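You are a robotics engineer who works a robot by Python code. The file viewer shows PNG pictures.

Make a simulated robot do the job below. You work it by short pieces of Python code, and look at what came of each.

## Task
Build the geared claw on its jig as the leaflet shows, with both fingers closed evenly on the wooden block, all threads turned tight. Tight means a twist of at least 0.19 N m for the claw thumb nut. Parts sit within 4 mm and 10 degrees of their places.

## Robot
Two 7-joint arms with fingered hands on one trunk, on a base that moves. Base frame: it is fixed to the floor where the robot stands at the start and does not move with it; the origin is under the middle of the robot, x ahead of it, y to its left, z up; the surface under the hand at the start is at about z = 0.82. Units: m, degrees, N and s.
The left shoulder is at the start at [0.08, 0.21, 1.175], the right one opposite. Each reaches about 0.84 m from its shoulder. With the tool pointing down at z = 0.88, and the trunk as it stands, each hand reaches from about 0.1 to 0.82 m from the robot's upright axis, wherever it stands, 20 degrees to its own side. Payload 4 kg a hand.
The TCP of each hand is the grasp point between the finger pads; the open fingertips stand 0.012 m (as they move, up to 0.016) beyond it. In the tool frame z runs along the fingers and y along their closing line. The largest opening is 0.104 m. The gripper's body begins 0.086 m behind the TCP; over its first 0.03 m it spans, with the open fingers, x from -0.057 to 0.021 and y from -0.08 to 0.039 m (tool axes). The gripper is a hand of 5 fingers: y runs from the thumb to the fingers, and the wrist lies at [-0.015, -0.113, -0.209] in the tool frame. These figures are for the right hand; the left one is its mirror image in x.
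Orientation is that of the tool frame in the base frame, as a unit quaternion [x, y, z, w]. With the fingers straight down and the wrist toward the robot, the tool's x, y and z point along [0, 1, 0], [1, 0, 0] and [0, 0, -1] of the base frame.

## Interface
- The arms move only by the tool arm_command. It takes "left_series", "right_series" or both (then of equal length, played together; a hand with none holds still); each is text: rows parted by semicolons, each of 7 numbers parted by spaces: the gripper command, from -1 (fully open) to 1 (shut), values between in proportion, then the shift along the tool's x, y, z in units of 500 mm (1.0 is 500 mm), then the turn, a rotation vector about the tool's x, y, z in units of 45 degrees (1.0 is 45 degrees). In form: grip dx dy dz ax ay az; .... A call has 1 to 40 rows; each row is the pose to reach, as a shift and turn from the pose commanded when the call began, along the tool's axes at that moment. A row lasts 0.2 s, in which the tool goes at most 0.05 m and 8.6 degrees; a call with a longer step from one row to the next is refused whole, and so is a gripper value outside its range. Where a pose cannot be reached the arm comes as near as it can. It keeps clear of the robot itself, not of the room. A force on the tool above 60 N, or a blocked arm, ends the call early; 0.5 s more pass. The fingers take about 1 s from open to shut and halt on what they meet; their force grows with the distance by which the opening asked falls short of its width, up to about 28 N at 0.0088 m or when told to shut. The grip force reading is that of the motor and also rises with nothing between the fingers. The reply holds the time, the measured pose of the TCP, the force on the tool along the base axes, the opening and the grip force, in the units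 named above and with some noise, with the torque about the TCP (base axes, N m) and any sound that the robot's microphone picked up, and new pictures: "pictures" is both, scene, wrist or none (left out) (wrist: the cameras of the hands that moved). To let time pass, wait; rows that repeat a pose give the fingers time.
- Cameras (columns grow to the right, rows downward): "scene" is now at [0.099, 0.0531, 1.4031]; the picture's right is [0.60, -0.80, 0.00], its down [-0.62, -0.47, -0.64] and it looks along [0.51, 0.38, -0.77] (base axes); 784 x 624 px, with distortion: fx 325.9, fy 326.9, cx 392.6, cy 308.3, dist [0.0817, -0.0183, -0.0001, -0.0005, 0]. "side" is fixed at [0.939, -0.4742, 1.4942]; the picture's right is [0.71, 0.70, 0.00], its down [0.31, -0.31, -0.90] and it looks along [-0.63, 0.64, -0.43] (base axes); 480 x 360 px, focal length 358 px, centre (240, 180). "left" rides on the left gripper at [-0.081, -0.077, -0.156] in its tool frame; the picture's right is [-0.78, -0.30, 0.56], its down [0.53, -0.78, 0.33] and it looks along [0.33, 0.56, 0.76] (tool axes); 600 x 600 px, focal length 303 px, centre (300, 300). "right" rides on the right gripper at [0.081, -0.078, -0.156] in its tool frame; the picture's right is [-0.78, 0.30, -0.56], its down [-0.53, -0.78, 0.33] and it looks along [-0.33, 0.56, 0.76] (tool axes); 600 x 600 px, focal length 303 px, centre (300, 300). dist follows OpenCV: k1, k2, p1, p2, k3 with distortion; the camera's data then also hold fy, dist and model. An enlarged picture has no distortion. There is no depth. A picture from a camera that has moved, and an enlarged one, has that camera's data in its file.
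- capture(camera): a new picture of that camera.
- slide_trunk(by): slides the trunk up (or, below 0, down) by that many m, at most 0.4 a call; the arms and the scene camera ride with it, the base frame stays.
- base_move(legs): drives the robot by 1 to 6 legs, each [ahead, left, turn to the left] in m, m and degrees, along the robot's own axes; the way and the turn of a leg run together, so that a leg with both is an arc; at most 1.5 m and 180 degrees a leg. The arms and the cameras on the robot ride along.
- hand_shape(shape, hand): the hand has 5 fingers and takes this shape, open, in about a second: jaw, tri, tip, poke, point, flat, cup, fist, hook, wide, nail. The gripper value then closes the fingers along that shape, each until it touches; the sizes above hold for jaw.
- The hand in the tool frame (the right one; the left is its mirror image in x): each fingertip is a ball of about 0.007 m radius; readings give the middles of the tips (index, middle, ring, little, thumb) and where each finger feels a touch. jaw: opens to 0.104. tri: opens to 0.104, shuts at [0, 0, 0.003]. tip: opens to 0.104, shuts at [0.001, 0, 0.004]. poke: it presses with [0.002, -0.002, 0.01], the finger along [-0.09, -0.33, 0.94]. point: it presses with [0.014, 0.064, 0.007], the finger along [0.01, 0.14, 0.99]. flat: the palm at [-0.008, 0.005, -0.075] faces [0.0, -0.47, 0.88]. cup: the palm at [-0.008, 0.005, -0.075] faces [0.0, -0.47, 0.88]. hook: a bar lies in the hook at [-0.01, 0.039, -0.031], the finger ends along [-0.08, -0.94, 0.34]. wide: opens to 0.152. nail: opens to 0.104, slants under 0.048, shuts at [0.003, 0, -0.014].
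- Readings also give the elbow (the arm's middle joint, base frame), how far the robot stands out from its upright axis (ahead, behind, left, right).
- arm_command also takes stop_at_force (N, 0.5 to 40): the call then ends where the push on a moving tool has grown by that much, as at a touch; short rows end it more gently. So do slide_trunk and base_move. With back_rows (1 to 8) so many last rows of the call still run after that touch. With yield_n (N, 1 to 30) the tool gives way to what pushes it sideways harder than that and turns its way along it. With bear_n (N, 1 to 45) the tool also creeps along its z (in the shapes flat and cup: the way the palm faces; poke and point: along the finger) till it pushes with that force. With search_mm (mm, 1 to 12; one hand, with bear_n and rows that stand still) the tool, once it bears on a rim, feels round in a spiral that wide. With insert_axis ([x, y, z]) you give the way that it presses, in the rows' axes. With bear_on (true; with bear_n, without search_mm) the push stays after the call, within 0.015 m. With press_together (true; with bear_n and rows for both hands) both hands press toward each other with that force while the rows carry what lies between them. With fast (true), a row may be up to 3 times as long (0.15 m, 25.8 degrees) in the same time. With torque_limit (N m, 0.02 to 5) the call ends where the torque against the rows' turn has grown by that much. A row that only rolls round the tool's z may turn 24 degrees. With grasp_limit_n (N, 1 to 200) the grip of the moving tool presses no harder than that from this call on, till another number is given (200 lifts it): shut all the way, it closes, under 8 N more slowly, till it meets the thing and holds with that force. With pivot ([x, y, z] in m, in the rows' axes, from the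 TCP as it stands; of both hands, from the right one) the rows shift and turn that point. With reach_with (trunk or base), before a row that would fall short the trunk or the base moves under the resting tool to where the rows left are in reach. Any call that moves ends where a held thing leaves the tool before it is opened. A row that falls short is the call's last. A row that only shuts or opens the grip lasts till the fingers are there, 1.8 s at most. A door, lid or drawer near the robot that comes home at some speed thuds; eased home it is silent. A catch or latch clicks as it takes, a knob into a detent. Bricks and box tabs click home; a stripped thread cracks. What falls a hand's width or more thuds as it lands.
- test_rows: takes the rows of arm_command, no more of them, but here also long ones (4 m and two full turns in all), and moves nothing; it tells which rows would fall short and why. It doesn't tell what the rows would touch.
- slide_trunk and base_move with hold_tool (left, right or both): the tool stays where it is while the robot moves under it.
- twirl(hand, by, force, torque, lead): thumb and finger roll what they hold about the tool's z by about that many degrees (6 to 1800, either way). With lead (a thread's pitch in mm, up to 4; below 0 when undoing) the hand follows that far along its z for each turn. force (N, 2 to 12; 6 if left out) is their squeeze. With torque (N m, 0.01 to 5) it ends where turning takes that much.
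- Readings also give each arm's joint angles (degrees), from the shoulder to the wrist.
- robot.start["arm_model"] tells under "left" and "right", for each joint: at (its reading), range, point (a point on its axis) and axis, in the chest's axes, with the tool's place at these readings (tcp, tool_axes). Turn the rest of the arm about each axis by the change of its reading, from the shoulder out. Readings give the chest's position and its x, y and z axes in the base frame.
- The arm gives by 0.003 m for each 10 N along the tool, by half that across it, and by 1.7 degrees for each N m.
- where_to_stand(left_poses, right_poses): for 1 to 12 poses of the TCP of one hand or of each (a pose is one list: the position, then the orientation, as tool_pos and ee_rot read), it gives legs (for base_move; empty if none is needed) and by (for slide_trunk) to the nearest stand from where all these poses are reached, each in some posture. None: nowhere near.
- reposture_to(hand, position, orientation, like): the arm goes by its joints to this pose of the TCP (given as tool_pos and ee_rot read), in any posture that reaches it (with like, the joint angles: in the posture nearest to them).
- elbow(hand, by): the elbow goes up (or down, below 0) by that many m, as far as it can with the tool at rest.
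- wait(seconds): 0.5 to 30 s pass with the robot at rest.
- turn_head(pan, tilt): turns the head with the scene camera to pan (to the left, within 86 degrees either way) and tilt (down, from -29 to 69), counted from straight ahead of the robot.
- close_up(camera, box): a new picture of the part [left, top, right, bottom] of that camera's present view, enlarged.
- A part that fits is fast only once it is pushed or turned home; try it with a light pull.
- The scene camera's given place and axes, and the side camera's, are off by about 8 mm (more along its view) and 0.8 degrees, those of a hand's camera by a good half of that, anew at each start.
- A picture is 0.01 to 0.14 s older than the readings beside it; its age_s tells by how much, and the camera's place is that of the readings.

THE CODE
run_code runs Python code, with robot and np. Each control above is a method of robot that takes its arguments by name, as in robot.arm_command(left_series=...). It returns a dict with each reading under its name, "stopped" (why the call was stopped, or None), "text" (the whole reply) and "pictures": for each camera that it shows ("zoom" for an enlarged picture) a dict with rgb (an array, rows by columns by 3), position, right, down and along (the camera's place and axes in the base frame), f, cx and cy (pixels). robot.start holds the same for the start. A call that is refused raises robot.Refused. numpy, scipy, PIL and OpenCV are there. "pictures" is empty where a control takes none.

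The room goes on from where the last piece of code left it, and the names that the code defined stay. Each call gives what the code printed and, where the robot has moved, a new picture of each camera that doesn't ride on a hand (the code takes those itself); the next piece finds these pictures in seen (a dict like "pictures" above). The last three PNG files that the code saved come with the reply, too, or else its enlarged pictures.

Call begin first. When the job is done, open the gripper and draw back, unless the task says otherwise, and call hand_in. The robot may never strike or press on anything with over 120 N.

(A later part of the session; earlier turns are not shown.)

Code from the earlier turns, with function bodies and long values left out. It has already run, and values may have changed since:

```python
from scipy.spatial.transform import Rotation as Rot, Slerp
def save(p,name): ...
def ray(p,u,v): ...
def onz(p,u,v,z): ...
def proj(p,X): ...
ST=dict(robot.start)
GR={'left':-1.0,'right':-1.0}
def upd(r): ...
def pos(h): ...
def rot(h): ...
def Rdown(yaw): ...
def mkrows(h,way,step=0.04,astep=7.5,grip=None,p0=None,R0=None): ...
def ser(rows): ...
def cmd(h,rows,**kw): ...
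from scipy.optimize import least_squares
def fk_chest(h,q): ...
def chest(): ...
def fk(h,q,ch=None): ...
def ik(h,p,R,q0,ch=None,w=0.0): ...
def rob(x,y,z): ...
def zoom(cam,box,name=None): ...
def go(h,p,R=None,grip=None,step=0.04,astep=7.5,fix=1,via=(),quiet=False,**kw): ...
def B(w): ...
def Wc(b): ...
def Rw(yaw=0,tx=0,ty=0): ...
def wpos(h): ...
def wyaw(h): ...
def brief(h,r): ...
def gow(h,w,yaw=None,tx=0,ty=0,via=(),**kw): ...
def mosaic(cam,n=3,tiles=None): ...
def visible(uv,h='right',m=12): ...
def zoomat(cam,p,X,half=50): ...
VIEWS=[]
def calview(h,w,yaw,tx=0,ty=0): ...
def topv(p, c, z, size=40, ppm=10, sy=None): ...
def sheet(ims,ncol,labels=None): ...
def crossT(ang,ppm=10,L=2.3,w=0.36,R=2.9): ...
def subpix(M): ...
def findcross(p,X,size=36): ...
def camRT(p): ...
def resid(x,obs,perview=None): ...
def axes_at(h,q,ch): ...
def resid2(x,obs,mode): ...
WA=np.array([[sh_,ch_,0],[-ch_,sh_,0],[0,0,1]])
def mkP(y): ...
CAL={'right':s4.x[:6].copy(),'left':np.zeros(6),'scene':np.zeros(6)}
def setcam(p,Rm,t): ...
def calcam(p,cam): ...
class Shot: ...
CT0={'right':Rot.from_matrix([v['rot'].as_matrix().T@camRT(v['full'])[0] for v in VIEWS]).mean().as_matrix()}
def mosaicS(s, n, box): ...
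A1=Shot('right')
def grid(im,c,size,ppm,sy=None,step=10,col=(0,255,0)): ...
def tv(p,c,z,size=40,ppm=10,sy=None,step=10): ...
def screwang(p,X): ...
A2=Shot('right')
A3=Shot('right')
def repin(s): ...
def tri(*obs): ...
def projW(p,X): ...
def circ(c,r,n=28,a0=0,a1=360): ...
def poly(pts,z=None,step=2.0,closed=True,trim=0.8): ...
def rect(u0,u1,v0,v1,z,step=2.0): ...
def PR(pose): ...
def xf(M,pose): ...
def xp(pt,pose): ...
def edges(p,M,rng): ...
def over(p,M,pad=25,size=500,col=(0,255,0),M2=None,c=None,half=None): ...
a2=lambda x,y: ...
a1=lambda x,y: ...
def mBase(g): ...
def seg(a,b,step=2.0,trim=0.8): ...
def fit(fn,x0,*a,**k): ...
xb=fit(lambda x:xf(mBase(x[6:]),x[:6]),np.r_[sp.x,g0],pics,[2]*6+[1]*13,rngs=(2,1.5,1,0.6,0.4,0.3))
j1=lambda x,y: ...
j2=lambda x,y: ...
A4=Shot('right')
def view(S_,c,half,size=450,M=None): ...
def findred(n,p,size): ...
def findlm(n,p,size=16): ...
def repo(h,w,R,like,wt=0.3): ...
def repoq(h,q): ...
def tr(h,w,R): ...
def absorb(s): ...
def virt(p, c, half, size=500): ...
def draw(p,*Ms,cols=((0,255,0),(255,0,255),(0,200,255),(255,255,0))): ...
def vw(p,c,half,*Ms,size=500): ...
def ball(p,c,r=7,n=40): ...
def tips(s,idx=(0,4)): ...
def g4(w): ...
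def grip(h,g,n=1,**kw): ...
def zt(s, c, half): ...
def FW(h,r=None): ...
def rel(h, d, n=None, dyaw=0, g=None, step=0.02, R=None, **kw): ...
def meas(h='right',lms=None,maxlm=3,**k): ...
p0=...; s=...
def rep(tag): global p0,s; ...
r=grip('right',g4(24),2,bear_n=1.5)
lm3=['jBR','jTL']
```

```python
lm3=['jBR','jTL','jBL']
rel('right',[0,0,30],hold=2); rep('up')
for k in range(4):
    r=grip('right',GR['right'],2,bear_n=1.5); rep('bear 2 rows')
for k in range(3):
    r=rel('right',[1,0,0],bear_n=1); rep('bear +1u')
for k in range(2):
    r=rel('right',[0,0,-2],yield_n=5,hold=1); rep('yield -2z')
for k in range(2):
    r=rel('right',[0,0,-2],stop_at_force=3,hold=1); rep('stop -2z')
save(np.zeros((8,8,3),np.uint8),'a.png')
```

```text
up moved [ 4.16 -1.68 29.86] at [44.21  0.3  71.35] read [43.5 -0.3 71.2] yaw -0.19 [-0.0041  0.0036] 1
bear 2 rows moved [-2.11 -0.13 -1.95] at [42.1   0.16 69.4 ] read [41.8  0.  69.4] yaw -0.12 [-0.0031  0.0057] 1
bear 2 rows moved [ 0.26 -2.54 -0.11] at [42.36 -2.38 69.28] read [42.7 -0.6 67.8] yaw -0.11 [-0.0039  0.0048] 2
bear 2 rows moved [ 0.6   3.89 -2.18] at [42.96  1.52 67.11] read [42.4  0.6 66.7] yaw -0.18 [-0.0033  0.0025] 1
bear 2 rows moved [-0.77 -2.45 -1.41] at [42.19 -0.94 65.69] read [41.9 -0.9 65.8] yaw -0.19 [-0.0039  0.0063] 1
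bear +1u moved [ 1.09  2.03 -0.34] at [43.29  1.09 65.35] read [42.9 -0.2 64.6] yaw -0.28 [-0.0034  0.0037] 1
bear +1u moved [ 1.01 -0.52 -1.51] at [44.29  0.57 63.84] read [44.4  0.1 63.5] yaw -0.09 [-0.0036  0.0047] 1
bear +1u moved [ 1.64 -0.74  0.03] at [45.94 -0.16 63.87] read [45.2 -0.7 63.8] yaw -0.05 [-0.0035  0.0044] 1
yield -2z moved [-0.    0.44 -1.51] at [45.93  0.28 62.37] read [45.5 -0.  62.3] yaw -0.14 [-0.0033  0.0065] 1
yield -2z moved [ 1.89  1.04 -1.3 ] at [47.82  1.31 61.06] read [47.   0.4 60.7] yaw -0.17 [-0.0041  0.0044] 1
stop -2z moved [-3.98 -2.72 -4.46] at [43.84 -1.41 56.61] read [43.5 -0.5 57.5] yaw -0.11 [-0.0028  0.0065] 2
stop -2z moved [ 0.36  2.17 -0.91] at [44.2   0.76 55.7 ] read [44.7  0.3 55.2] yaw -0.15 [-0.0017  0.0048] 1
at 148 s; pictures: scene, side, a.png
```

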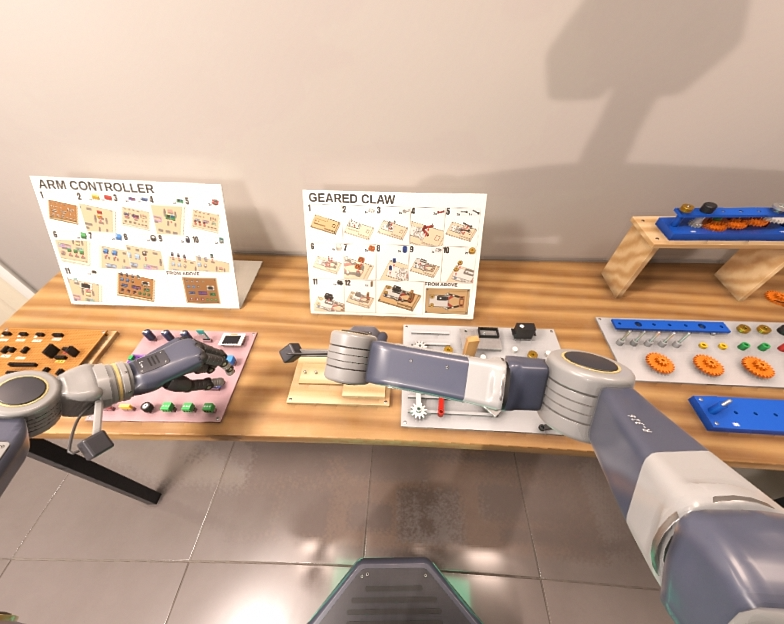

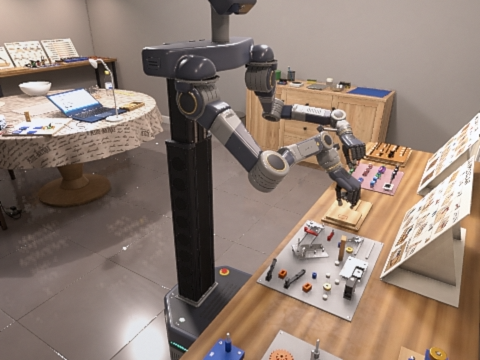

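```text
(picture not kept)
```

```python
offs=np.array([(camRT(v['full'])[0]@CT0['right'].T).T@(v['full']['position']-v['pos']) for v in VIEWS])*1000
print(offs.round(2),offs.std(0))
CAMOFF={'right':offs.mean(0)/1000}; CAMOFF['left']=CAMOFF['right']*[-1,1,1]
def tool(s):
    c=CAL[s.cam]; Rn=s.R@Rot.from_rotvec(np.radians(c[:3])).as_matrix().T; tn=s.t-Rn@c[3:]/1000
    Rt=Rn@CT0[s.cam].T
    return Wc(tn-Rt@CAMOFF[s.cam]), WA.T@Rt
Shot.tool=tool
rel('right',[0,0,-8],hold=2); lm3=['jBR','jTL','mBL','rTL']; rep('start')
for d in([1,0,0],[0,1,0],[-1,-1,0],[0.3,0,0],[0,0.5,0],[0,0,-5],[0,0,5]):
    r=rel('right',d,hold=2); rep(str(d))
save(np.zeros((8,8,3),np.uint8),'a.png')
```

```text
[[  81.93  -77.91 -155.64]
 [  81.64  -78.05 -154.89]
 [  81.67  -76.07 -156.49]
 [  79.56  -76.66 -154.9 ]
 [  82.68  -76.35 -155.84]
 [  81.18  -78.   -157.21]
 [  81.12  -75.87 -154.75]
 [  81.83  -77.23 -155.44]
 [  82.14  -77.62 -156.09]
 [  80.61  -76.61 -155.53]
 [  82.4   -78.07 -155.56]
 [  81.08  -78.45 -154.18]
 [  81.24  -77.04 -154.2 ]
 [  79.39  -76.97 -155.11]] [0.9251 0.795  0.8092]
start moved [ 0.93 -0.74 -8.95] at [45.12  0.02 46.75] read [44.3 -0.7 45.7] yaw -0.11 [-0.0033  0.0046] 3
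[1, 0, 0] moved [ 1.1  -0.14  0.29] at [46.22 -0.12 47.04] read [45.2  1.1 47.6] yaw -0.10 [-0.0035  0.0046] 3
[0, 1, 0] moved [-0.07  1.02  0.3 ] at [46.15  0.91 47.35] read [45.6  1.5 46.7] yaw -0.12 [-0.0032  0.0044] 3
[-1, -1, 0] moved [-0.88 -1.07 -0.13] at [45.28 -0.17 47.21] read [45.3  0.7 47. ] yaw -0.13 [-0.0032  0.0048] 3
[0.3, 0, 0] moved [ 0.02 -0.05 -0.1 ] at [45.3  -0.21 47.12] read [45.4  0.6 46.9] yaw -0.13 [-0.003   0.0046] 3
[0, 0.5, 0] moved [-0.    1.05  0.35] at [45.3   0.84 47.47] read [45.4  0.3 47.2] yaw -0.12 [-0.0032  0.0048] 3
[0, 0, -5] moved [ 0.21  0.06 -4.83] at [45.51  0.9  42.63] read [46.9  0.9 42.7] yaw -0.14 [-0.0022  0.0052] 3
[0, 0, 5] moved [-1.03 -0.07  5.54] at [44.47  0.82 48.18] read [46.2  1.6 48.1] yaw -0.12 [-0.0032  0.005 ] 3
at 154 s; pictures: scene, side, a.png
```

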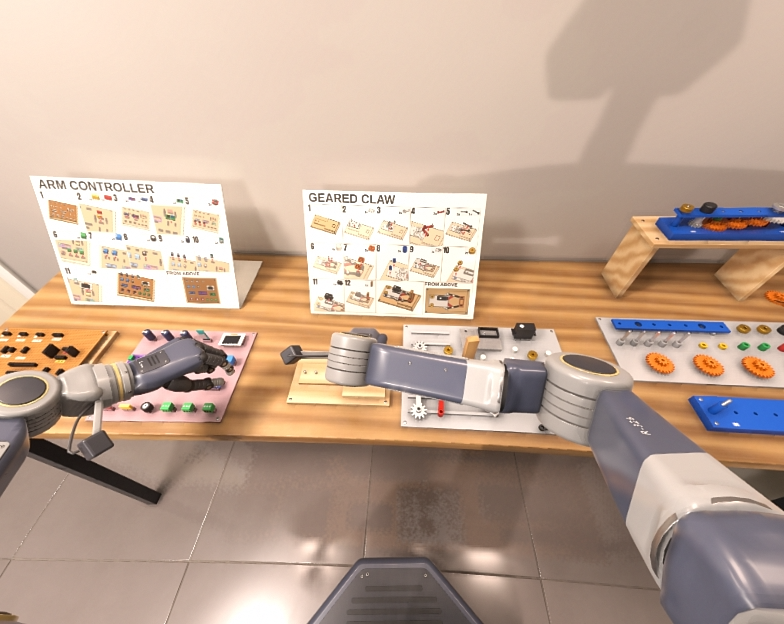

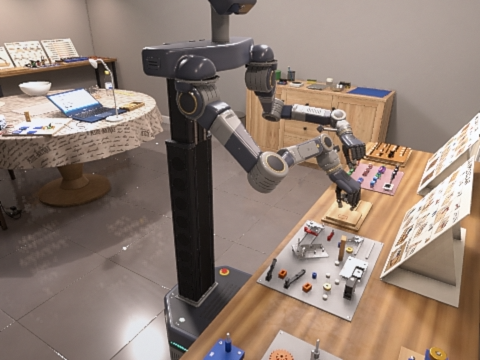

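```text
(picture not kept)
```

```python
gB=[8,30,-80,-56,3.46,-32,15,-2,8,11.1,-74,22,28.7]
MB=mBase(gB)
pics=[A.T(-1) for A in(A1,A2,A3,A4)]
PB=fit(lambda x:xf(MB,x),xb[:6],pics,[1]*6,rngs=(0.8,0.5,0.3))
for v in(-42.6,-74.7):
    x=fit(lambda x:np.vstack([seg((225,x[0]+x[1],x[2]),(262,x[0]+x[1],x[2])),seg((225,x[0]-x[1],x[2]),(262,x[0]-x[1],x[2])),seg((147,x[0]+x[1],x[2]),(157,x[0]+x[1],x[2])),seg((185,x[0]+x[1],x[2]),(200,x[0]+x[1],x[2])),seg((185,x[0]-x[1],x[2]),(200,x[0]-x[1],x[2]))]),[v,3,9],pics[1:],[1,0.3,1],rngs=(1,0.5,0.3))
for pt in([-53,30,0],[-53,-30,0]): print(xp(pt,PB))
def fitballs(c0,pics,r0=7.2):
    def arc(p,c,r):
        M=ball(p,c,r,60); k=np.argsort(ball(p,c0,r0,60)[:,2])[:24]; return M[k]
    N=24
    fn=lambda x:np.vstack([arc(p,x[:3],x[3]) for p in pics])
    masks=[(lambda M,i=i:(np.arange(len(M))//N==i)*1.0) for i in range(len(pics))]
    return fit(fn,[*c0,r0],pics,[2,2,2,0.3],rngs=(2,1.2,0.7,0.4),masks=masks,verbose=False)
ims=[]
for w in(66,10):
    grip('right',g4(w),4); Rr=meas(lms=lm3); L=Shot('left',maxlm=3); T=tips(Rr); print('open',ST['right_opening'],ST['right_fingertips'][0],ST['right_fingertips'][4])
    for t in T:
        t=t+[0,0,-0.8]; pr=zt(Rr,t,20); pl=zt(L,t,20); x=fitballs(t,[pr,pl]); print('  ball in tool',(Rr.Rt.T@(x[:3]-Rr.p)).round(2),x[3].round(2))
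        ims+=[vw(p,t,16,ball(p,x[:3],x[3]),size=330) for p in(pr,pl)]
save(sheet(ims,4),'a.png')
```

```text
fit [280.3    2.95   9.39 132.35  -6.06   0.22] inl ['0.40', '0.59', '0.24', '0.51']
  fit [-43.06   2.91   9.96] inl ['0.96', '0.96', '0.98']
  fit [-75.06   2.92   9.88] inl ['0.91', '0.96', '0.93']
[293.8451 -56.097   15.6091]
[338.1793 -15.9122  11.175 ]
  pin left ['jBL', 'jTL', 'rBL'] rot [-0.02  0.07  0.13] d [ 0.62  0.16 -0.69] res 0.01
open 0.0658 [-0.0001, 0.04, 0.0037] [-0.0006, -0.0409, 0.0026]
  ball in tool [-0.07 40.1   5.31] 7.04
  ball in tool [  0.44 -41.68   3.66] 7.47
  pin left ['jBL', 'jTL', 'rBL'] rot [-0.02  0.07  0.13] d [ 0.54  0.17 -0.68] res 0.01
open 0.0084 [0.0018, 0.0122, 0.0038] [-0.0011, -0.0128, 0.0033]
  ball in tool [ 1.08 12.21  4.67] 7.12
  ball in tool [ -1.43 -11.06   5.77] 7.13
at 158 s; pictures: scene, side, a.png
```

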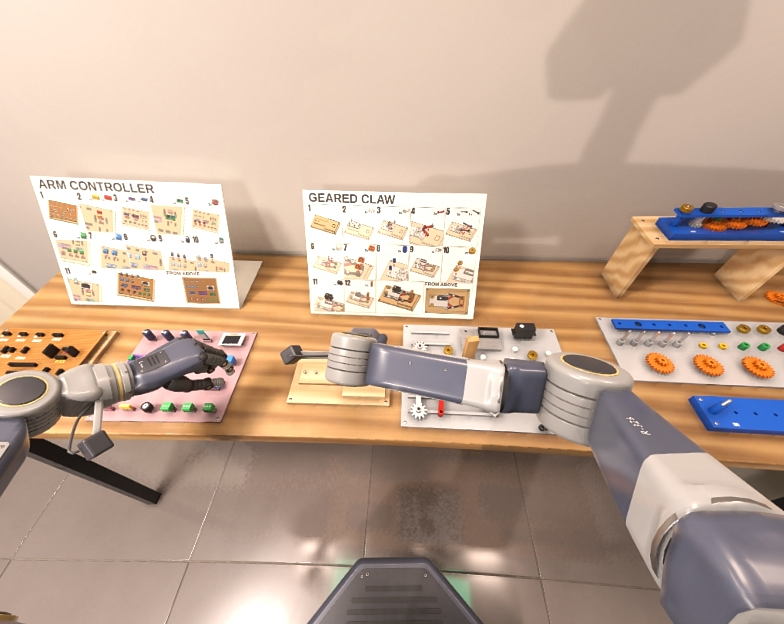

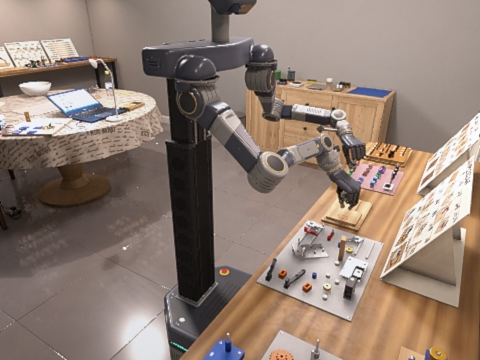

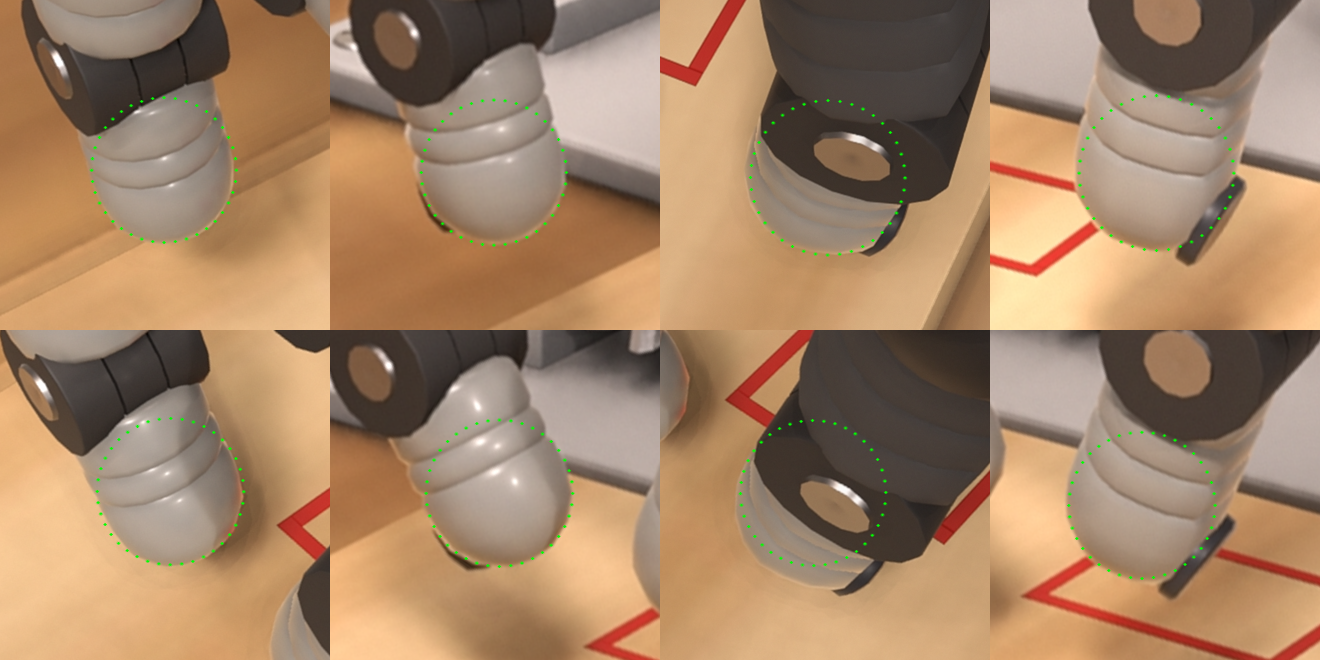

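```python
RW0=WA.T@Rw(0).as_matrix()
def Rb(RWm): return Rot.from_matrix(WA@RWm)
def RWof(h): return WA.T@rot(h).as_matrix()
def mv(h,way,p0,R0,g=None,step=0.03,astep=7.5,hold=0,**kw):
    # way: list of (W pos, W rot matrix); p0,R0: where the tool truly is now
    rows=mkrows(h,[(B(p),Rb(R)) for p,R in way],step,astep,g,B(p0),Rb(R0)); rows+=[rows[-1]]*hold
    if len(rows)>40: raise Exception('rows %d'%len(rows))
    if len(rows)>4+hold and step>0.005:
        t=robot.test_rows(**{h+'_series':ser(rows)})['text']
        if not t.startswith('every row is in reach'): raise Exception(t)
    r=cmd(h,rows,**kw)
    if r['stopped']: print('STOPPED:',r['stopped'])
    return r
def angd(Ra,Rb_): return np.degrees(Rot.from_matrix(Ra@Rb_.T).as_rotvec())
def servo(p,R,tol=0.3,atol=0.3,it=4,h='right',s=None,**k):
    for i in range(it+1):
        if s is None or i>0: s=meas(h,**k)
        d=np.array(p)-s.p; a=angd(R,s.Rt)
        print('  servo',[o[0] for o in s.ob],'err',d.round(2),a.round(2))
        if (np.linalg.norm(d[:2])<tol and abs(d[2])<max(2*tol,0.6) and np.linalg.norm(a)<atol) or i==it: return s
        if np.linalg.norm(d)>25: raise Exception('far')
        mv(h,[(p,R)],s.p,s.Rt,hold=2)
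def travel(p,R,zs=None,g=None,h='right',step=0.035,hold=1):
    p0,R0=wpos(h),RWof(h); p=np.array(p,float); way=[]
    if zs is not None:
        if p0[2]<zs-3: way.append((np.r_[p0[:2],zs],R0))
        way.append((np.r_[p[:2],max(zs,p[2])],R))
    if zs is None or p[2]<zs: way.append((p,R))
    r=mv(h,way,p0,R0,g=g,step=step,hold=hold); brief(h,r); return r
Rg=PR(PB)@RW0
gp=xp([-55,0,0],PB)   # on the top face
tcp=gp+PR(PB)@np.array([0,0.5,4.3])
print(tcp,Rg)
for nm,b in(('index',[0,37,5.3]),('thumb',[0,-37.5,3.7])): print(nm,tcp+Rg@np.array(b))
rel('right',[0,0,70],g=g4(68))
travel([250,-40,130],WA.T@Rw(60).as_matrix())
travel(tcp+[0,0,45],Rg,zs=120); print(ST['right_joint angles'])
s=servo(tcp+[0,0,45],Rg,tol=0.5,atol=0.5)
L=Shot('left',maxlm=4,lms=['jBL','jTL','mBL','mBR','jBR'])
pr=zt(s,gp,70); pl=zt(L,gp,60)
save(sheet([vw(p,gp+[0,0,10],65,xf(MB,PB),size=700) for p in(pr,pl)],2),'a.png')
```

```text
[317.0066 -37.3557  17.8558] [[ 0.6738 -0.7389 -0.0038]
 [-0.7351 -0.6697 -0.1055]
 [ 0.0755  0.0739 -0.9944]]
index [289.6471 -62.6957  15.3199]
thumb [344.7015 -12.6308  11.4052]
right t=162 W [250.6 -38.5 128.9] yaw 60.5 z [ 0.003  0.001 -1.   ] F [-0.1 -0.2 -0.3] T [-0.02  0.01 -0.01] open 0.0708 gf 0.1 | stop: None
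right t=165 W [315.2 -36.9  59.6] yaw 132.1 z [-0.004 -0.106 -0.994] F [-0.2 -0.1  0.3] T [-0.   -0.02  0.03] open 0.0708 gf 0.1 | stop: None
[39.0, 68.0, -91.0, 56.6, 109.1, -96.0, -110.2]
  servo [] err [2.41 0.74 2.44] [ 0.15 -0.03  0.04]
  servo [] err [-0.15 -1.51 -0.29] [0.18 0.   0.12]
  servo [] err [-1.71 -0.13 -0.47] [-0.4   0.02  0.05]
  servo [] err [-0.12 -0.73  1.01] [0.25 0.11 0.09]
  servo [] err [-0.32  1.02 -1.52] [-0.25 -0.35  0.04]
  pin left ['jBL', 'jTL', 'jBR', 'mBL'] rot [-0.03  0.05  0.12] d [ 0.58  0.18 -0.71] res 0.03
at 168 s; pictures: scene, side, a.png
```

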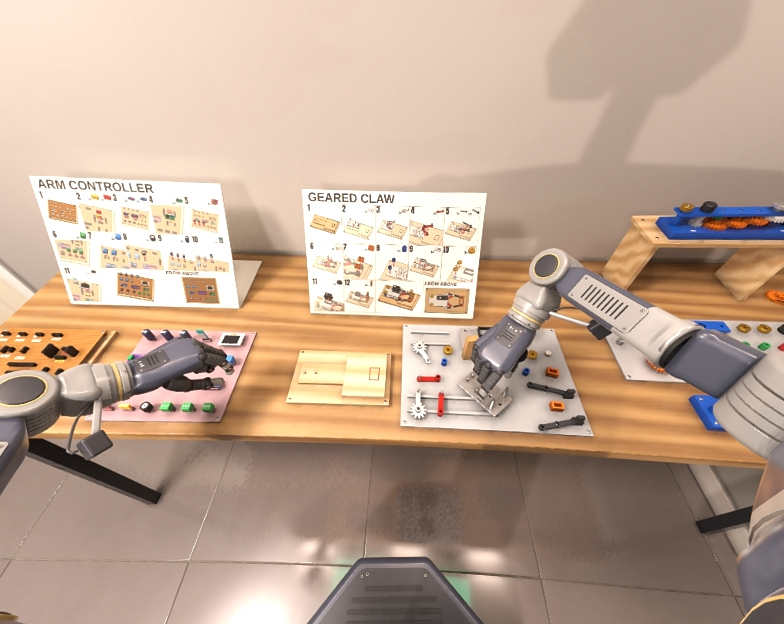

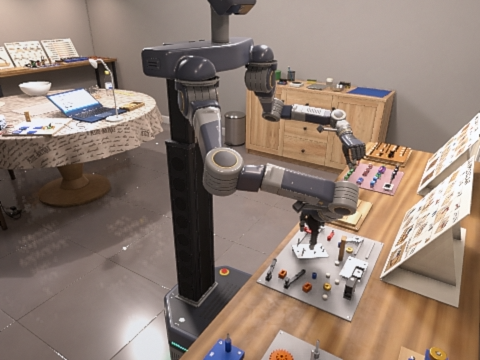

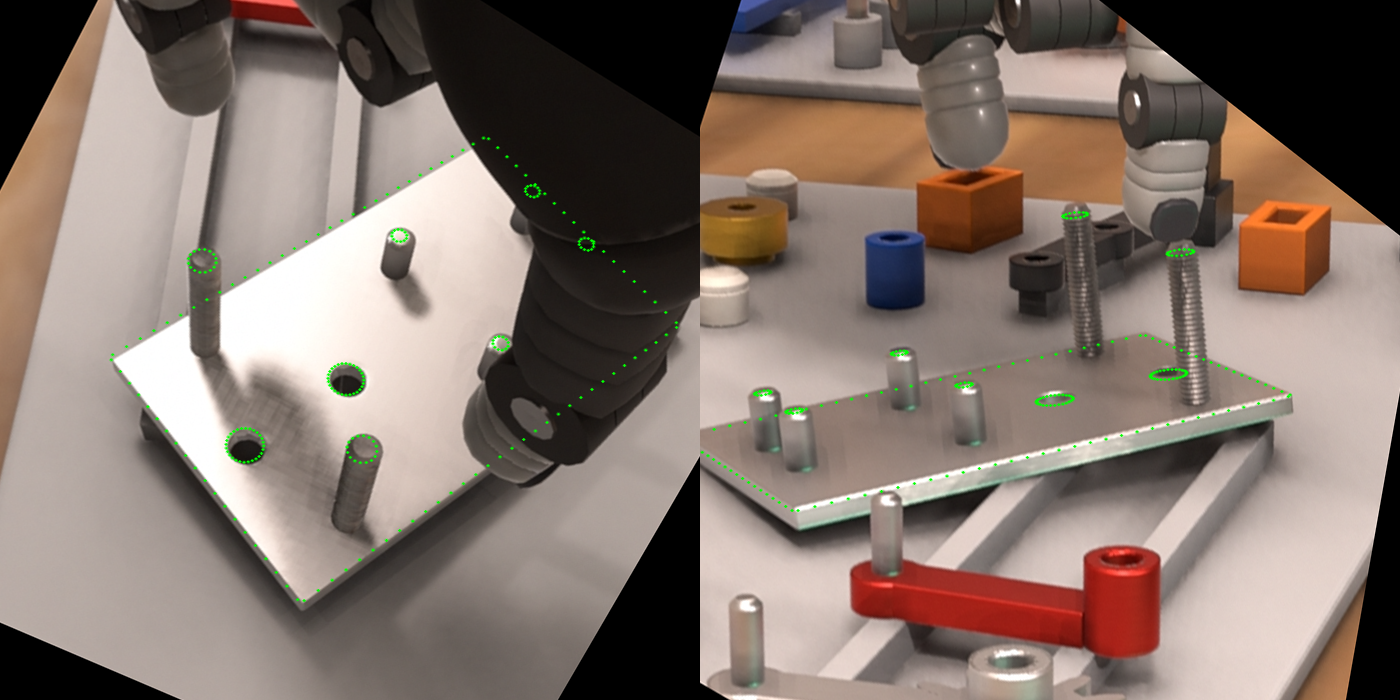

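```python
def vismask(s,p,m=3):
    def f(M):
        uv,_=projW(s.full,M[:,:3]); return np.array([visible(a,s.cam,m) or s.cam=='scene' for a in uv])*1.0
    return f
def pinmodel(s,M,p=None,c=None,half=None,rngs=(2.0,1.2,0.7,0.4,0.3),mask=None,verbose=True):
    c=M[:,:3].mean(0) if c is None else np.array(c,float)
    if p is None: p=zt(s,c,half or np.linalg.norm(M[:,:3]-c,axis=1).max()+4)
    def fn(x):
        R=Rot.from_rotvec(np.radians(x[3:])).as_matrix(); return np.c_[(M[:,:3]-c)@R.T+c+x[:3],M[:,3:6]@R.T]
    x=fit(fn,np.zeros(6),[p],[0.7,0.7,0.7,0.08,0.08,0.08],rngs=rngs,masks=[mask],verbose=verbose)
    R=WA@Rot.from_rotvec(np.radians(x[3:])).as_matrix().T@WA.T
    s.t=B(c)+R@(s.t-B(c)-WA@x[:3]/1000); s.R=R@s.R
    s.p,s.Rt=s.tool(); return s
def measM(M,h='right',**k):
    s=Shot(h,pin=False); return pinmodel(s,M,**k)
def servo(p,R,tol=0.3,atol=0.35,it=3,h='right',s=None,M=None,mk={},**k):
    for i in range(it+1):
        if s is None or i>0: s=meas(h,**k) if M is None else measM(M,h,**mk)
        d=np.array(p)-s.p; a=angd(R,s.Rt)
        print('  servo',[o[0] for o in s.ob],'err',d.round(2),a.round(2))
        if M is None and not s.ob: raise Exception('no landmark')
        if (np.linalg.norm(d[:2])<tol and abs(d[2])<max(2*tol,0.7) and np.linalg.norm(a)<atol) or i==it: return s
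        if np.linalg.norm(d)>40: raise Exception('far')
        mv(h,[(p,R if np.linalg.norm(a)>=atol else s.Rt)],s.p,s.Rt,hold=2)
MBw=xf(MB,PB)
s=servo(tcp+[0,0,22],Rg,tol=0.4,M=MBw)
print(ST['right_opening'],ST['right_fingertips'])
r=mv('right',[(tcp+[0,0,5],Rg)],s.p,s.Rt,step=0.004,hold=2,stop_at_force=4); brief('right',r)
s=measM(MBw); print(s.p-tcp)
L=Shot('left',maxlm=3,lms=['jBL','jTL','mBL','mBR','jBR']); pl=zt(L,gp,60)
save(sheet([vw(p,gp+[0,0,0],58,MBw,size=700) for p in(s.T(-1),pl)],2),'a.png')
```

```text
fit [-0.22  0.31 -0.94  0.01 -0.02 -0.02] inl ['0.38']
  servo [] err [ -0.56   1.32 -25.46] [-0.25 -0.37  0.02]
  fit [ 0.28 -0.3  -0.73  0.01 -0.01 -0.01] inl ['0.32']
  servo [] err [1.64 0.63 1.25] [ 0.12  0.07 -0.25]
  fit [-0.97  0.38 -0.14  0.01 -0.02 -0.02] inl ['0.38']
  servo [] err [-0.97 -0.79 -1.66] [ 0.04  0.01 -0.17]
  fit [-0.55  0.72 -1.07  0.   -0.02 -0.01] inl ['0.34']
  servo [] err [0.71 0.64 2.35] [ 0.01  0.13 -0.2 ]
0.0708 [[-0.0007, 0.0416, 0.0044], [-0.009, -0.0036, -0.0468], [-0.0251, -0.0079, -0.0544], [-0.0374, -0.0079, -0.0621], [0.0004, -0.0424, 0.0033]]
right t=172 W [318.3 -36.1  24. ] yaw 132.3 z [ 0.    -0.105 -0.994] F [-0.3 -0.4  0.3] T [0.01 0.03 0.02] open 0.0708 gf 0.1 | stop: None
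  fit [-1.02 -0.32 -0.48  0.01 -0.02 -0.02] inl ['0.27']
[0.267  0.5655 6.2573]
  pin left ['jBL', 'jTL', 'jBR'] rot [-0.02  0.05  0.13] d [ 0.58  0.18 -0.67] res 0.01
at 172 s; pictures: scene, side, a.png
```

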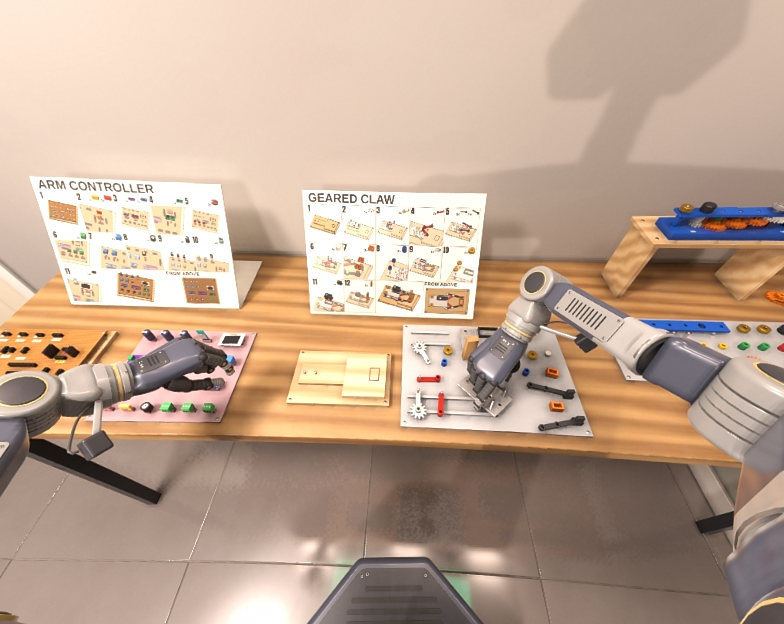

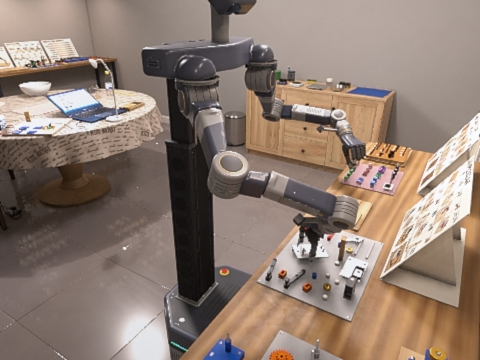

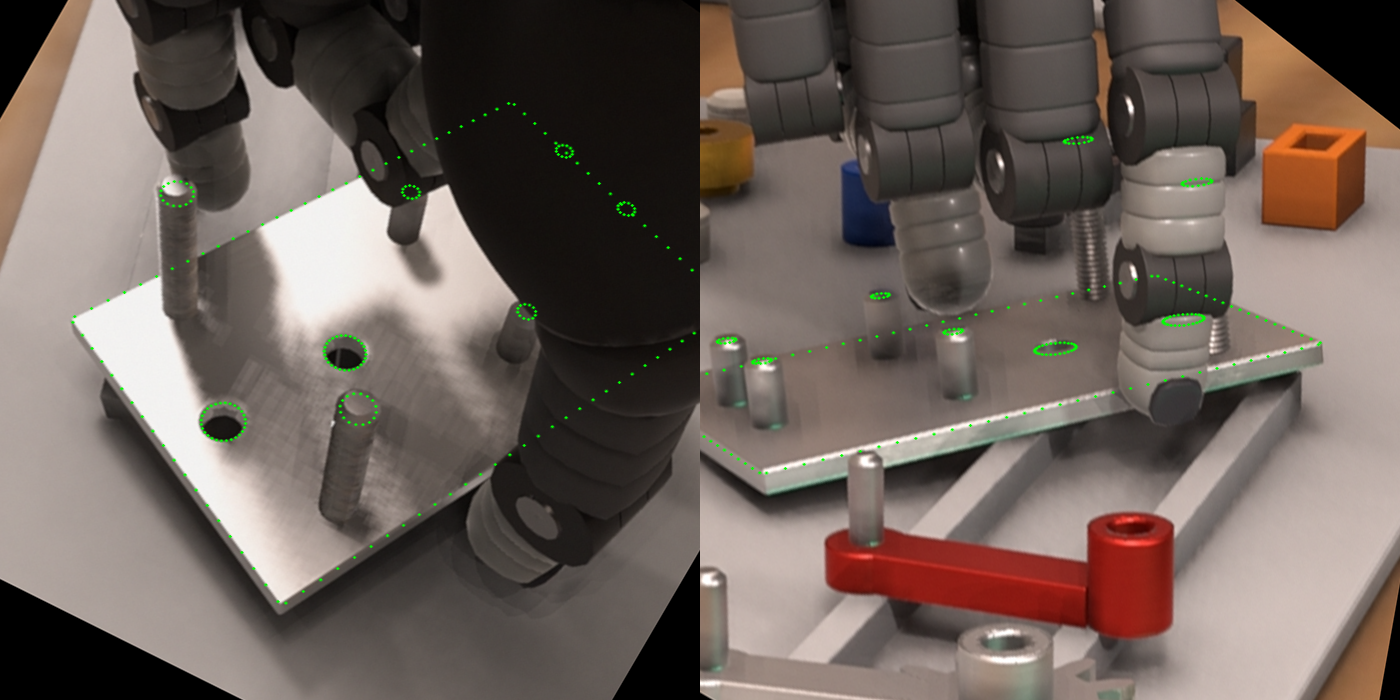

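```python
def stat(h,r):
    print('  F',FW(h,r).round(1),'T',(np.array(ST[h+'_ft_torque'])@WA).round(2),'open',ST[h+'_opening'],'gf',ST[h+'_grasp_force'],'touch',[(i,np.round(np.array(t)*1000,1).tolist()) for i,t in enumerate(r.get(h+'_touch') or []) if t],'z',wpos(h).round(1),r['stopped'] or '',*[f'{k}={v}' for k,v in r.items() if 'sound' in k or 'heard' in k])
r=rel('right',[-0.2,-0.4,-4.5],n=3,hold=2,stop_at_force=3); stat('right',r)
for i in range(5):
    if r.get('right_touch') or r['stopped']: break
    r=rel('right',[0,0,-0.7],hold=3); stat('right',r)
s=measM(MBw); print(s.p-tcp)
r=grip('right',g4(62),3); stat('right',r)
r=grip('right',1,1,grasp_limit_n=12); r=grip('right',1,3); stat('right',r); print(r['right_fingertips'])
s=meas(pin=False); pr=zt(s,gp,60)
L=Shot('left',maxlm=2,lms=['jBL','jTL','mBL','mBR','jBR']); pl=zt(L,gp,60)
save(sheet([vw(p,gp+[0,0,0],58,MBw,size=600) for p in(pr,pl)],2),'a.png')
```

```text
F [-0.  -0.   0.5] T [ 0.01 -0.02  0.02] open 0.068 gf 0.1 touch [] z [317.3 -37.8  18.7] 
  F [ 0.2  0.  -0.2] T [-0.02 -0.01  0.  ] open 0.0672 gf 0.1 touch [] z [317.2 -37.9  18.7] 
  F [-0.1  0.2 -0.2] T [0.   0.   0.03] open 0.0672 gf 0.1 touch [] z [317.2 -37.9  18.7] 
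  F [ 0.3 -0.1  3.2] T [ 0.14 -0.07  0.01] open 0.0705 gf 0.1 touch [(4, [-5.6, -45.7, 10.7])] z [317.1 -36.7  18.9] 
  fit [ 0.46  0.7  -1.14  0.02 -0.01  0.01] inl ['0.32']
[-0.5099 -0.3158  1.5072]
  F [ 0.1 -0.   3.5] T [ 0.14 -0.12  0.  ] open 0.0661 gf 0.0 touch [(4, [-5.4, -42.1, 10.5])] z [315.8 -38.2  19.1] 
  F [1.  1.  3.9] T [ 0.13 -0.08  0.02] open 0.0534 gf 12.0 touch [(0, [-0.1, 28.7, 3.9]), (4, [-0.5, -32.2, 5.1])] z [317.4 -36.3  17.7] 
[[-0.0007, 0.0345, 0.0041], [-0.0094, -0.0049, -0.0563], [-0.0231, -0.007, -0.0629], [-0.0359, -0.0073, -0.0698], [0.0, -0.0358, 0.0034]]
  pin left ['jBL', 'jTL'] rot [-0.1   0.01  0.06] d [ 0.26  0.11 -0.4 ] res 0.01
at 179 s; pictures: scene, side, a.png
```

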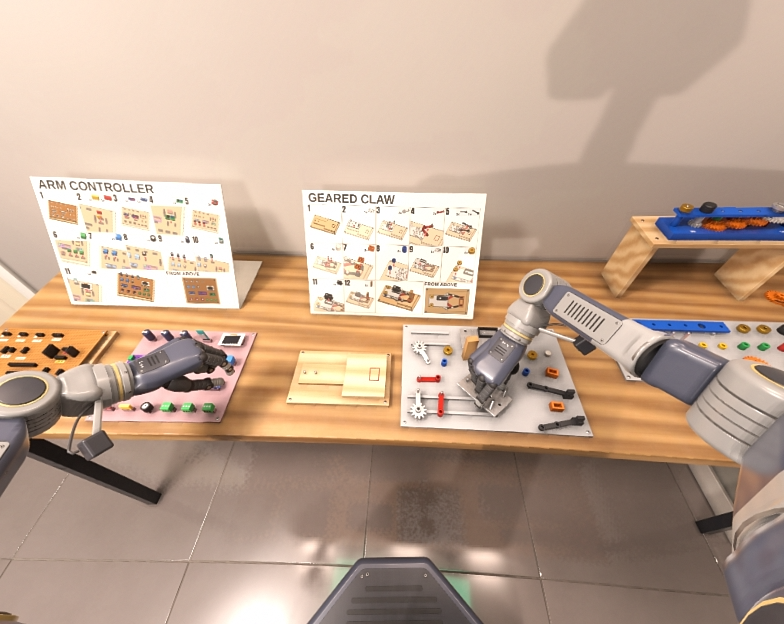

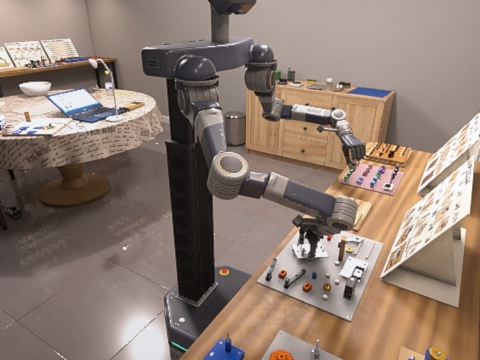

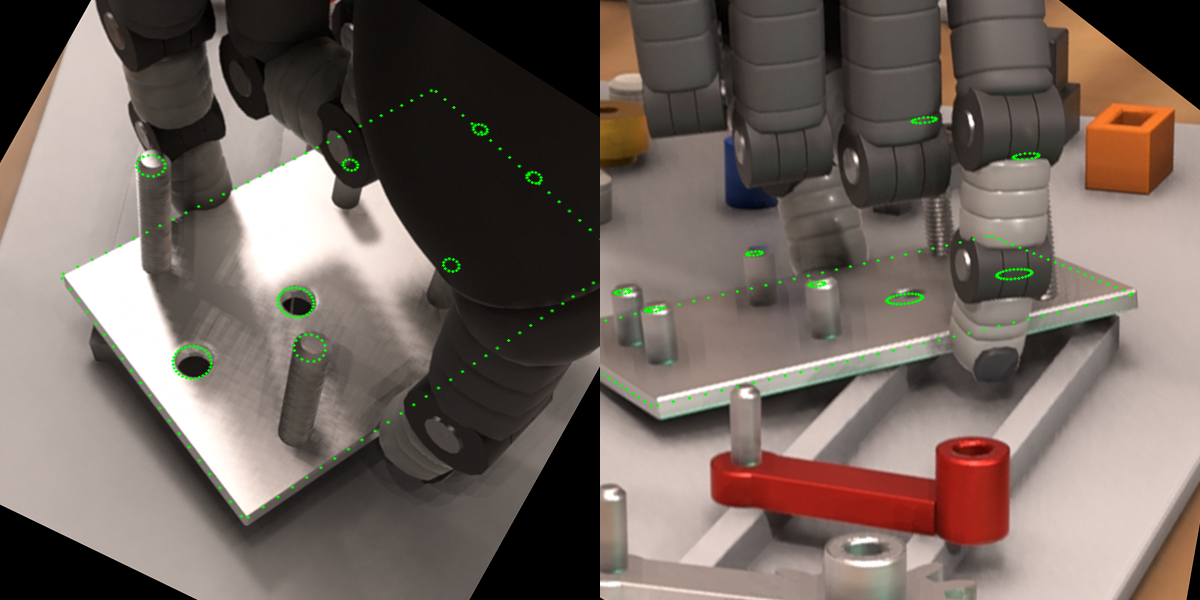

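```python
r=rel('right',[0,0,10],n=5,hold=3); stat('right',r)
if not r['stopped']:
    r=rel('right',[0,0,15],n=4,hold=3); stat('right',r)
s=meas(pin=False); pr=zt(s,gp+[0,0,25],65)
L=Shot('left',maxlm=3,lms=['jBL','jTL','mBL','mBR','jBR']); pl=zt(L,gp+[0,0,25],65)
x=fit(lambda x:xf(MB,x),PB+[0,0,25,0,0,0],[pr,pl],[3,3,3,3,5,5],rngs=(3,2,1.2,0.7,0.4))
save(sheet([vw(p,gp+[0,0,25],62,xf(MB,x),size=600) for p in(pr,pl)],2),'a.png')
```

```text
F [1.4 1.1 5. ] T [ 0.14 -0.1  -0.02] open 0.0206 gf 12.2 touch [(0, [2.4, 19.3, -22.0]), (1, [-10.4, 16.0, -25.4]), (4, [0.5, -9.2, 5.6])] z [317.5 -37.   28.8] 
  F [ 0.5  0.6 -0.4] T [0.   0.   0.03] open 0.0091 gf 11.9 touch [(0, [0.5, 1.5, 1.5]), (4, [0.6, -2.3, 2.1])] z [317.8 -36.5  40.5] 
  pin left ['jBL', 'jTL', 'jBR'] rot [-0.02  0.05  0.12] d [ 0.53  0.15 -0.66] res 0.01
  fit [280.11   2.98  34.31 133.29  -4.53  -1.15] inl ['0.10', '0.12']
at 183 s; pictures: scene, side, a.png
```

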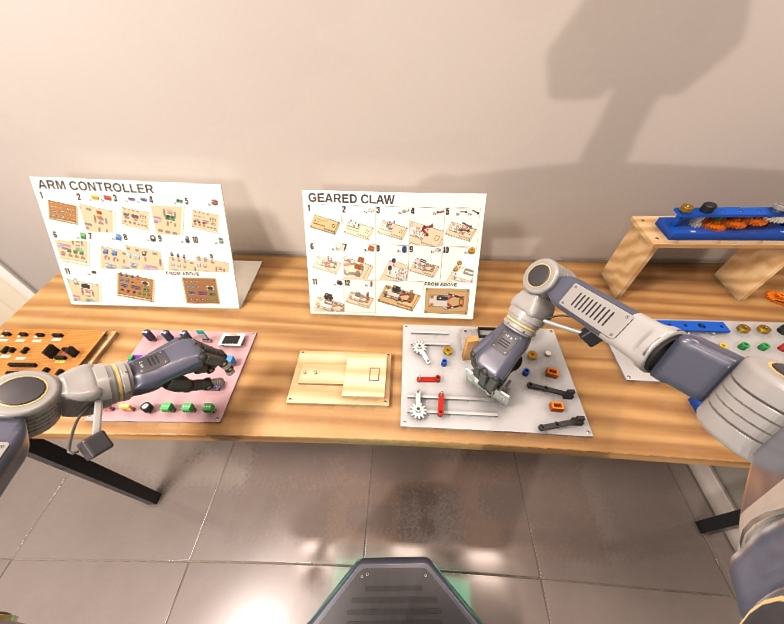

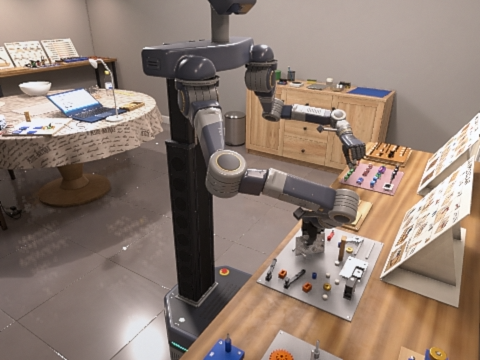

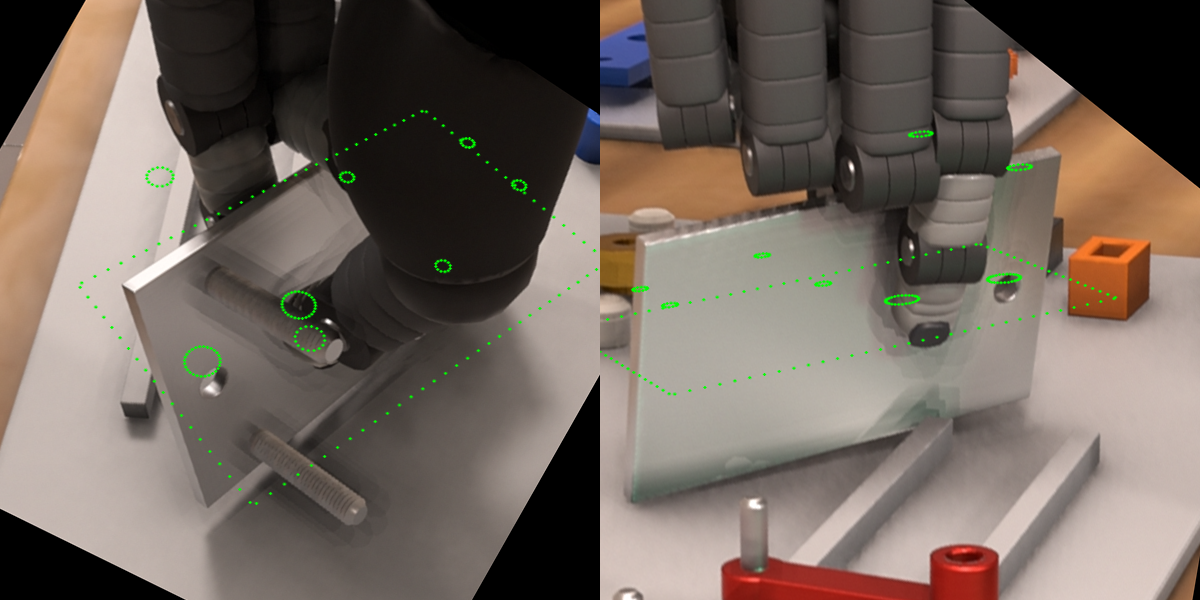

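```python
def poseR(R,t): return (np.array(R),np.array(t,float))
def xfR(M,P): return np.c_[M[:,:3]@P[0].T+P[1],M[:,3:6]@P[0].T]
def fitR(M,P,pics,c=None,st=3,sr=4,rngs=(3,2,1.2,0.7,0.4,0.3),masks=None,verbose=True):
    # rigid fit about the model point c
    c=M[:,:3].mean(0) if c is None else np.array(c,float); cw=P[0]@c+P[1]
    def mk(x):
        R=Rot.from_rotvec(np.radians(x[3:])).as_matrix()@P[0]; return (R,cw+x[:3]-R@c)
    x=fit(lambda x:xfR(M,mk(x)),np.zeros(6),pics,list(np.broadcast_to(st,3))+list(np.broadcast_to(sr,3)),rngs=rngs,masks=masks,verbose=verbose); return mk(x)
def desc(P,c=(0,0,0)):
    R=P[0]; return 'at %s yaw %.2f up %s'%((R@np.array(c,float)+P[1]).round(2),np.degrees(np.arctan2(R[1,0],R[0,0])),R[:,2].round(3))
def pnp0(P0,obs):
    def mk(x): return (Rot.from_rotvec(np.radians(x[3:])).as_matrix()@P0[0],P0[1]+x[:3])
    def f(x):
        P=mk(x); return np.concatenate([projW(p,P[0]@np.array(X,float)+P[1])[0]-uv for p,X,uv in obs])
    r=least_squares(f,np.zeros(6)); print('pnp',r.fun.round(1)); return mk(r.x)
c=gp+[0,0,25]; vr=virt(pr,c,62,600); vl=virt(pl,c,62,600)
R0=PR(PB)@Rot.from_euler('x',80,degrees=True).as_matrix()
Ph=pnp0((R0,np.array([280,3,35.])),[(vr,(-90,30,0),(137,287)),(vr,(-90,-30,0),(209,505)),(vr,(-74,-22,30.5),(358,514)),(vr,(-74,22,30.5),(332,349)),(vl,(8,-30,-3.3),(33,500)),(vl,(8,30,-3.3),(45,241)),(vl,(-90,30,-3.3),(460,151)),(vl,(-90,-30,-3.3),(430,395))])
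print(desc(Ph))
def fnP(x):
    R=Rot.from_rotvec(np.radians(x[3:6])).as_matrix()@Ph[0]; P=(R,Ph[1]+x[:3])
    return xfR(np.vstack([rect(-90,8,-30,30,0),rect(-90,8,-30,30,-x[6]),circ((-74,22,x[7]),1.6,12),circ((-74,-22,x[7]),1.6,12)]),P)
x=fit(fnP,[0,0,0,0,0,0,3.3,30.5],[pr,pl],[1,1,1,1,1,1,0.5,1],rngs=(1,0.7,0.4,0.3))
Ph=(Rot.from_rotvec(np.radians(x[3:6])).as_matrix()@Ph[0],Ph[1]+x[:3]); print(desc(Ph))
for pt in((-90,-30,0),(8,-30,0),(8,30,0),(-90,30,0),(-56,0,0)): print(pt,(Ph[0]@pt+Ph[1]).round(1))
T=tips(s); print([(Ph[0].T@(t-Ph[1])).round(1) for t in T],s.p)
save(sheet([vw(p,c,62,fnP(np.r_[np.zeros(6),x[6:]]),size=700) for p in(pr,pl)],2),'a.png')
```

```text
pnp [-5.1  1.6 -3.9  1.2  1.9 -1.1  2.8 -0.8 -2.5  2.4 -1.4 -0.7  0.2 -1.3 -1.   0.6]
at [277.39  -0.91  34.24] yaw 139.70 up [0.615 0.748 0.25 ]
  fit [ 0.29  0.03 -0.53  0.2  -0.08  0.21  3.49 30.51] inl ['0.29', '0.30']
at [277.69  -0.88  33.71] yaw 139.90 up [0.612 0.75  0.253]
(-90, -30, 0) [352.6 -54.   10.1]
(8, -30, 0) [277.8   9.    4.3]
(8, 30, 0) [265.4  -0.5  62.2]
(-90, 30, 0) [340.2 -63.5  68. ]
(-56, 0, 0) [320.4 -36.9  37. ]
[array([-55.7,   5. ,  -8.7]), array([-56.9,   1.8,   5.2])] [317.8074 -37.4576  41.551 ]
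at 183 s; pictures: a.png
```

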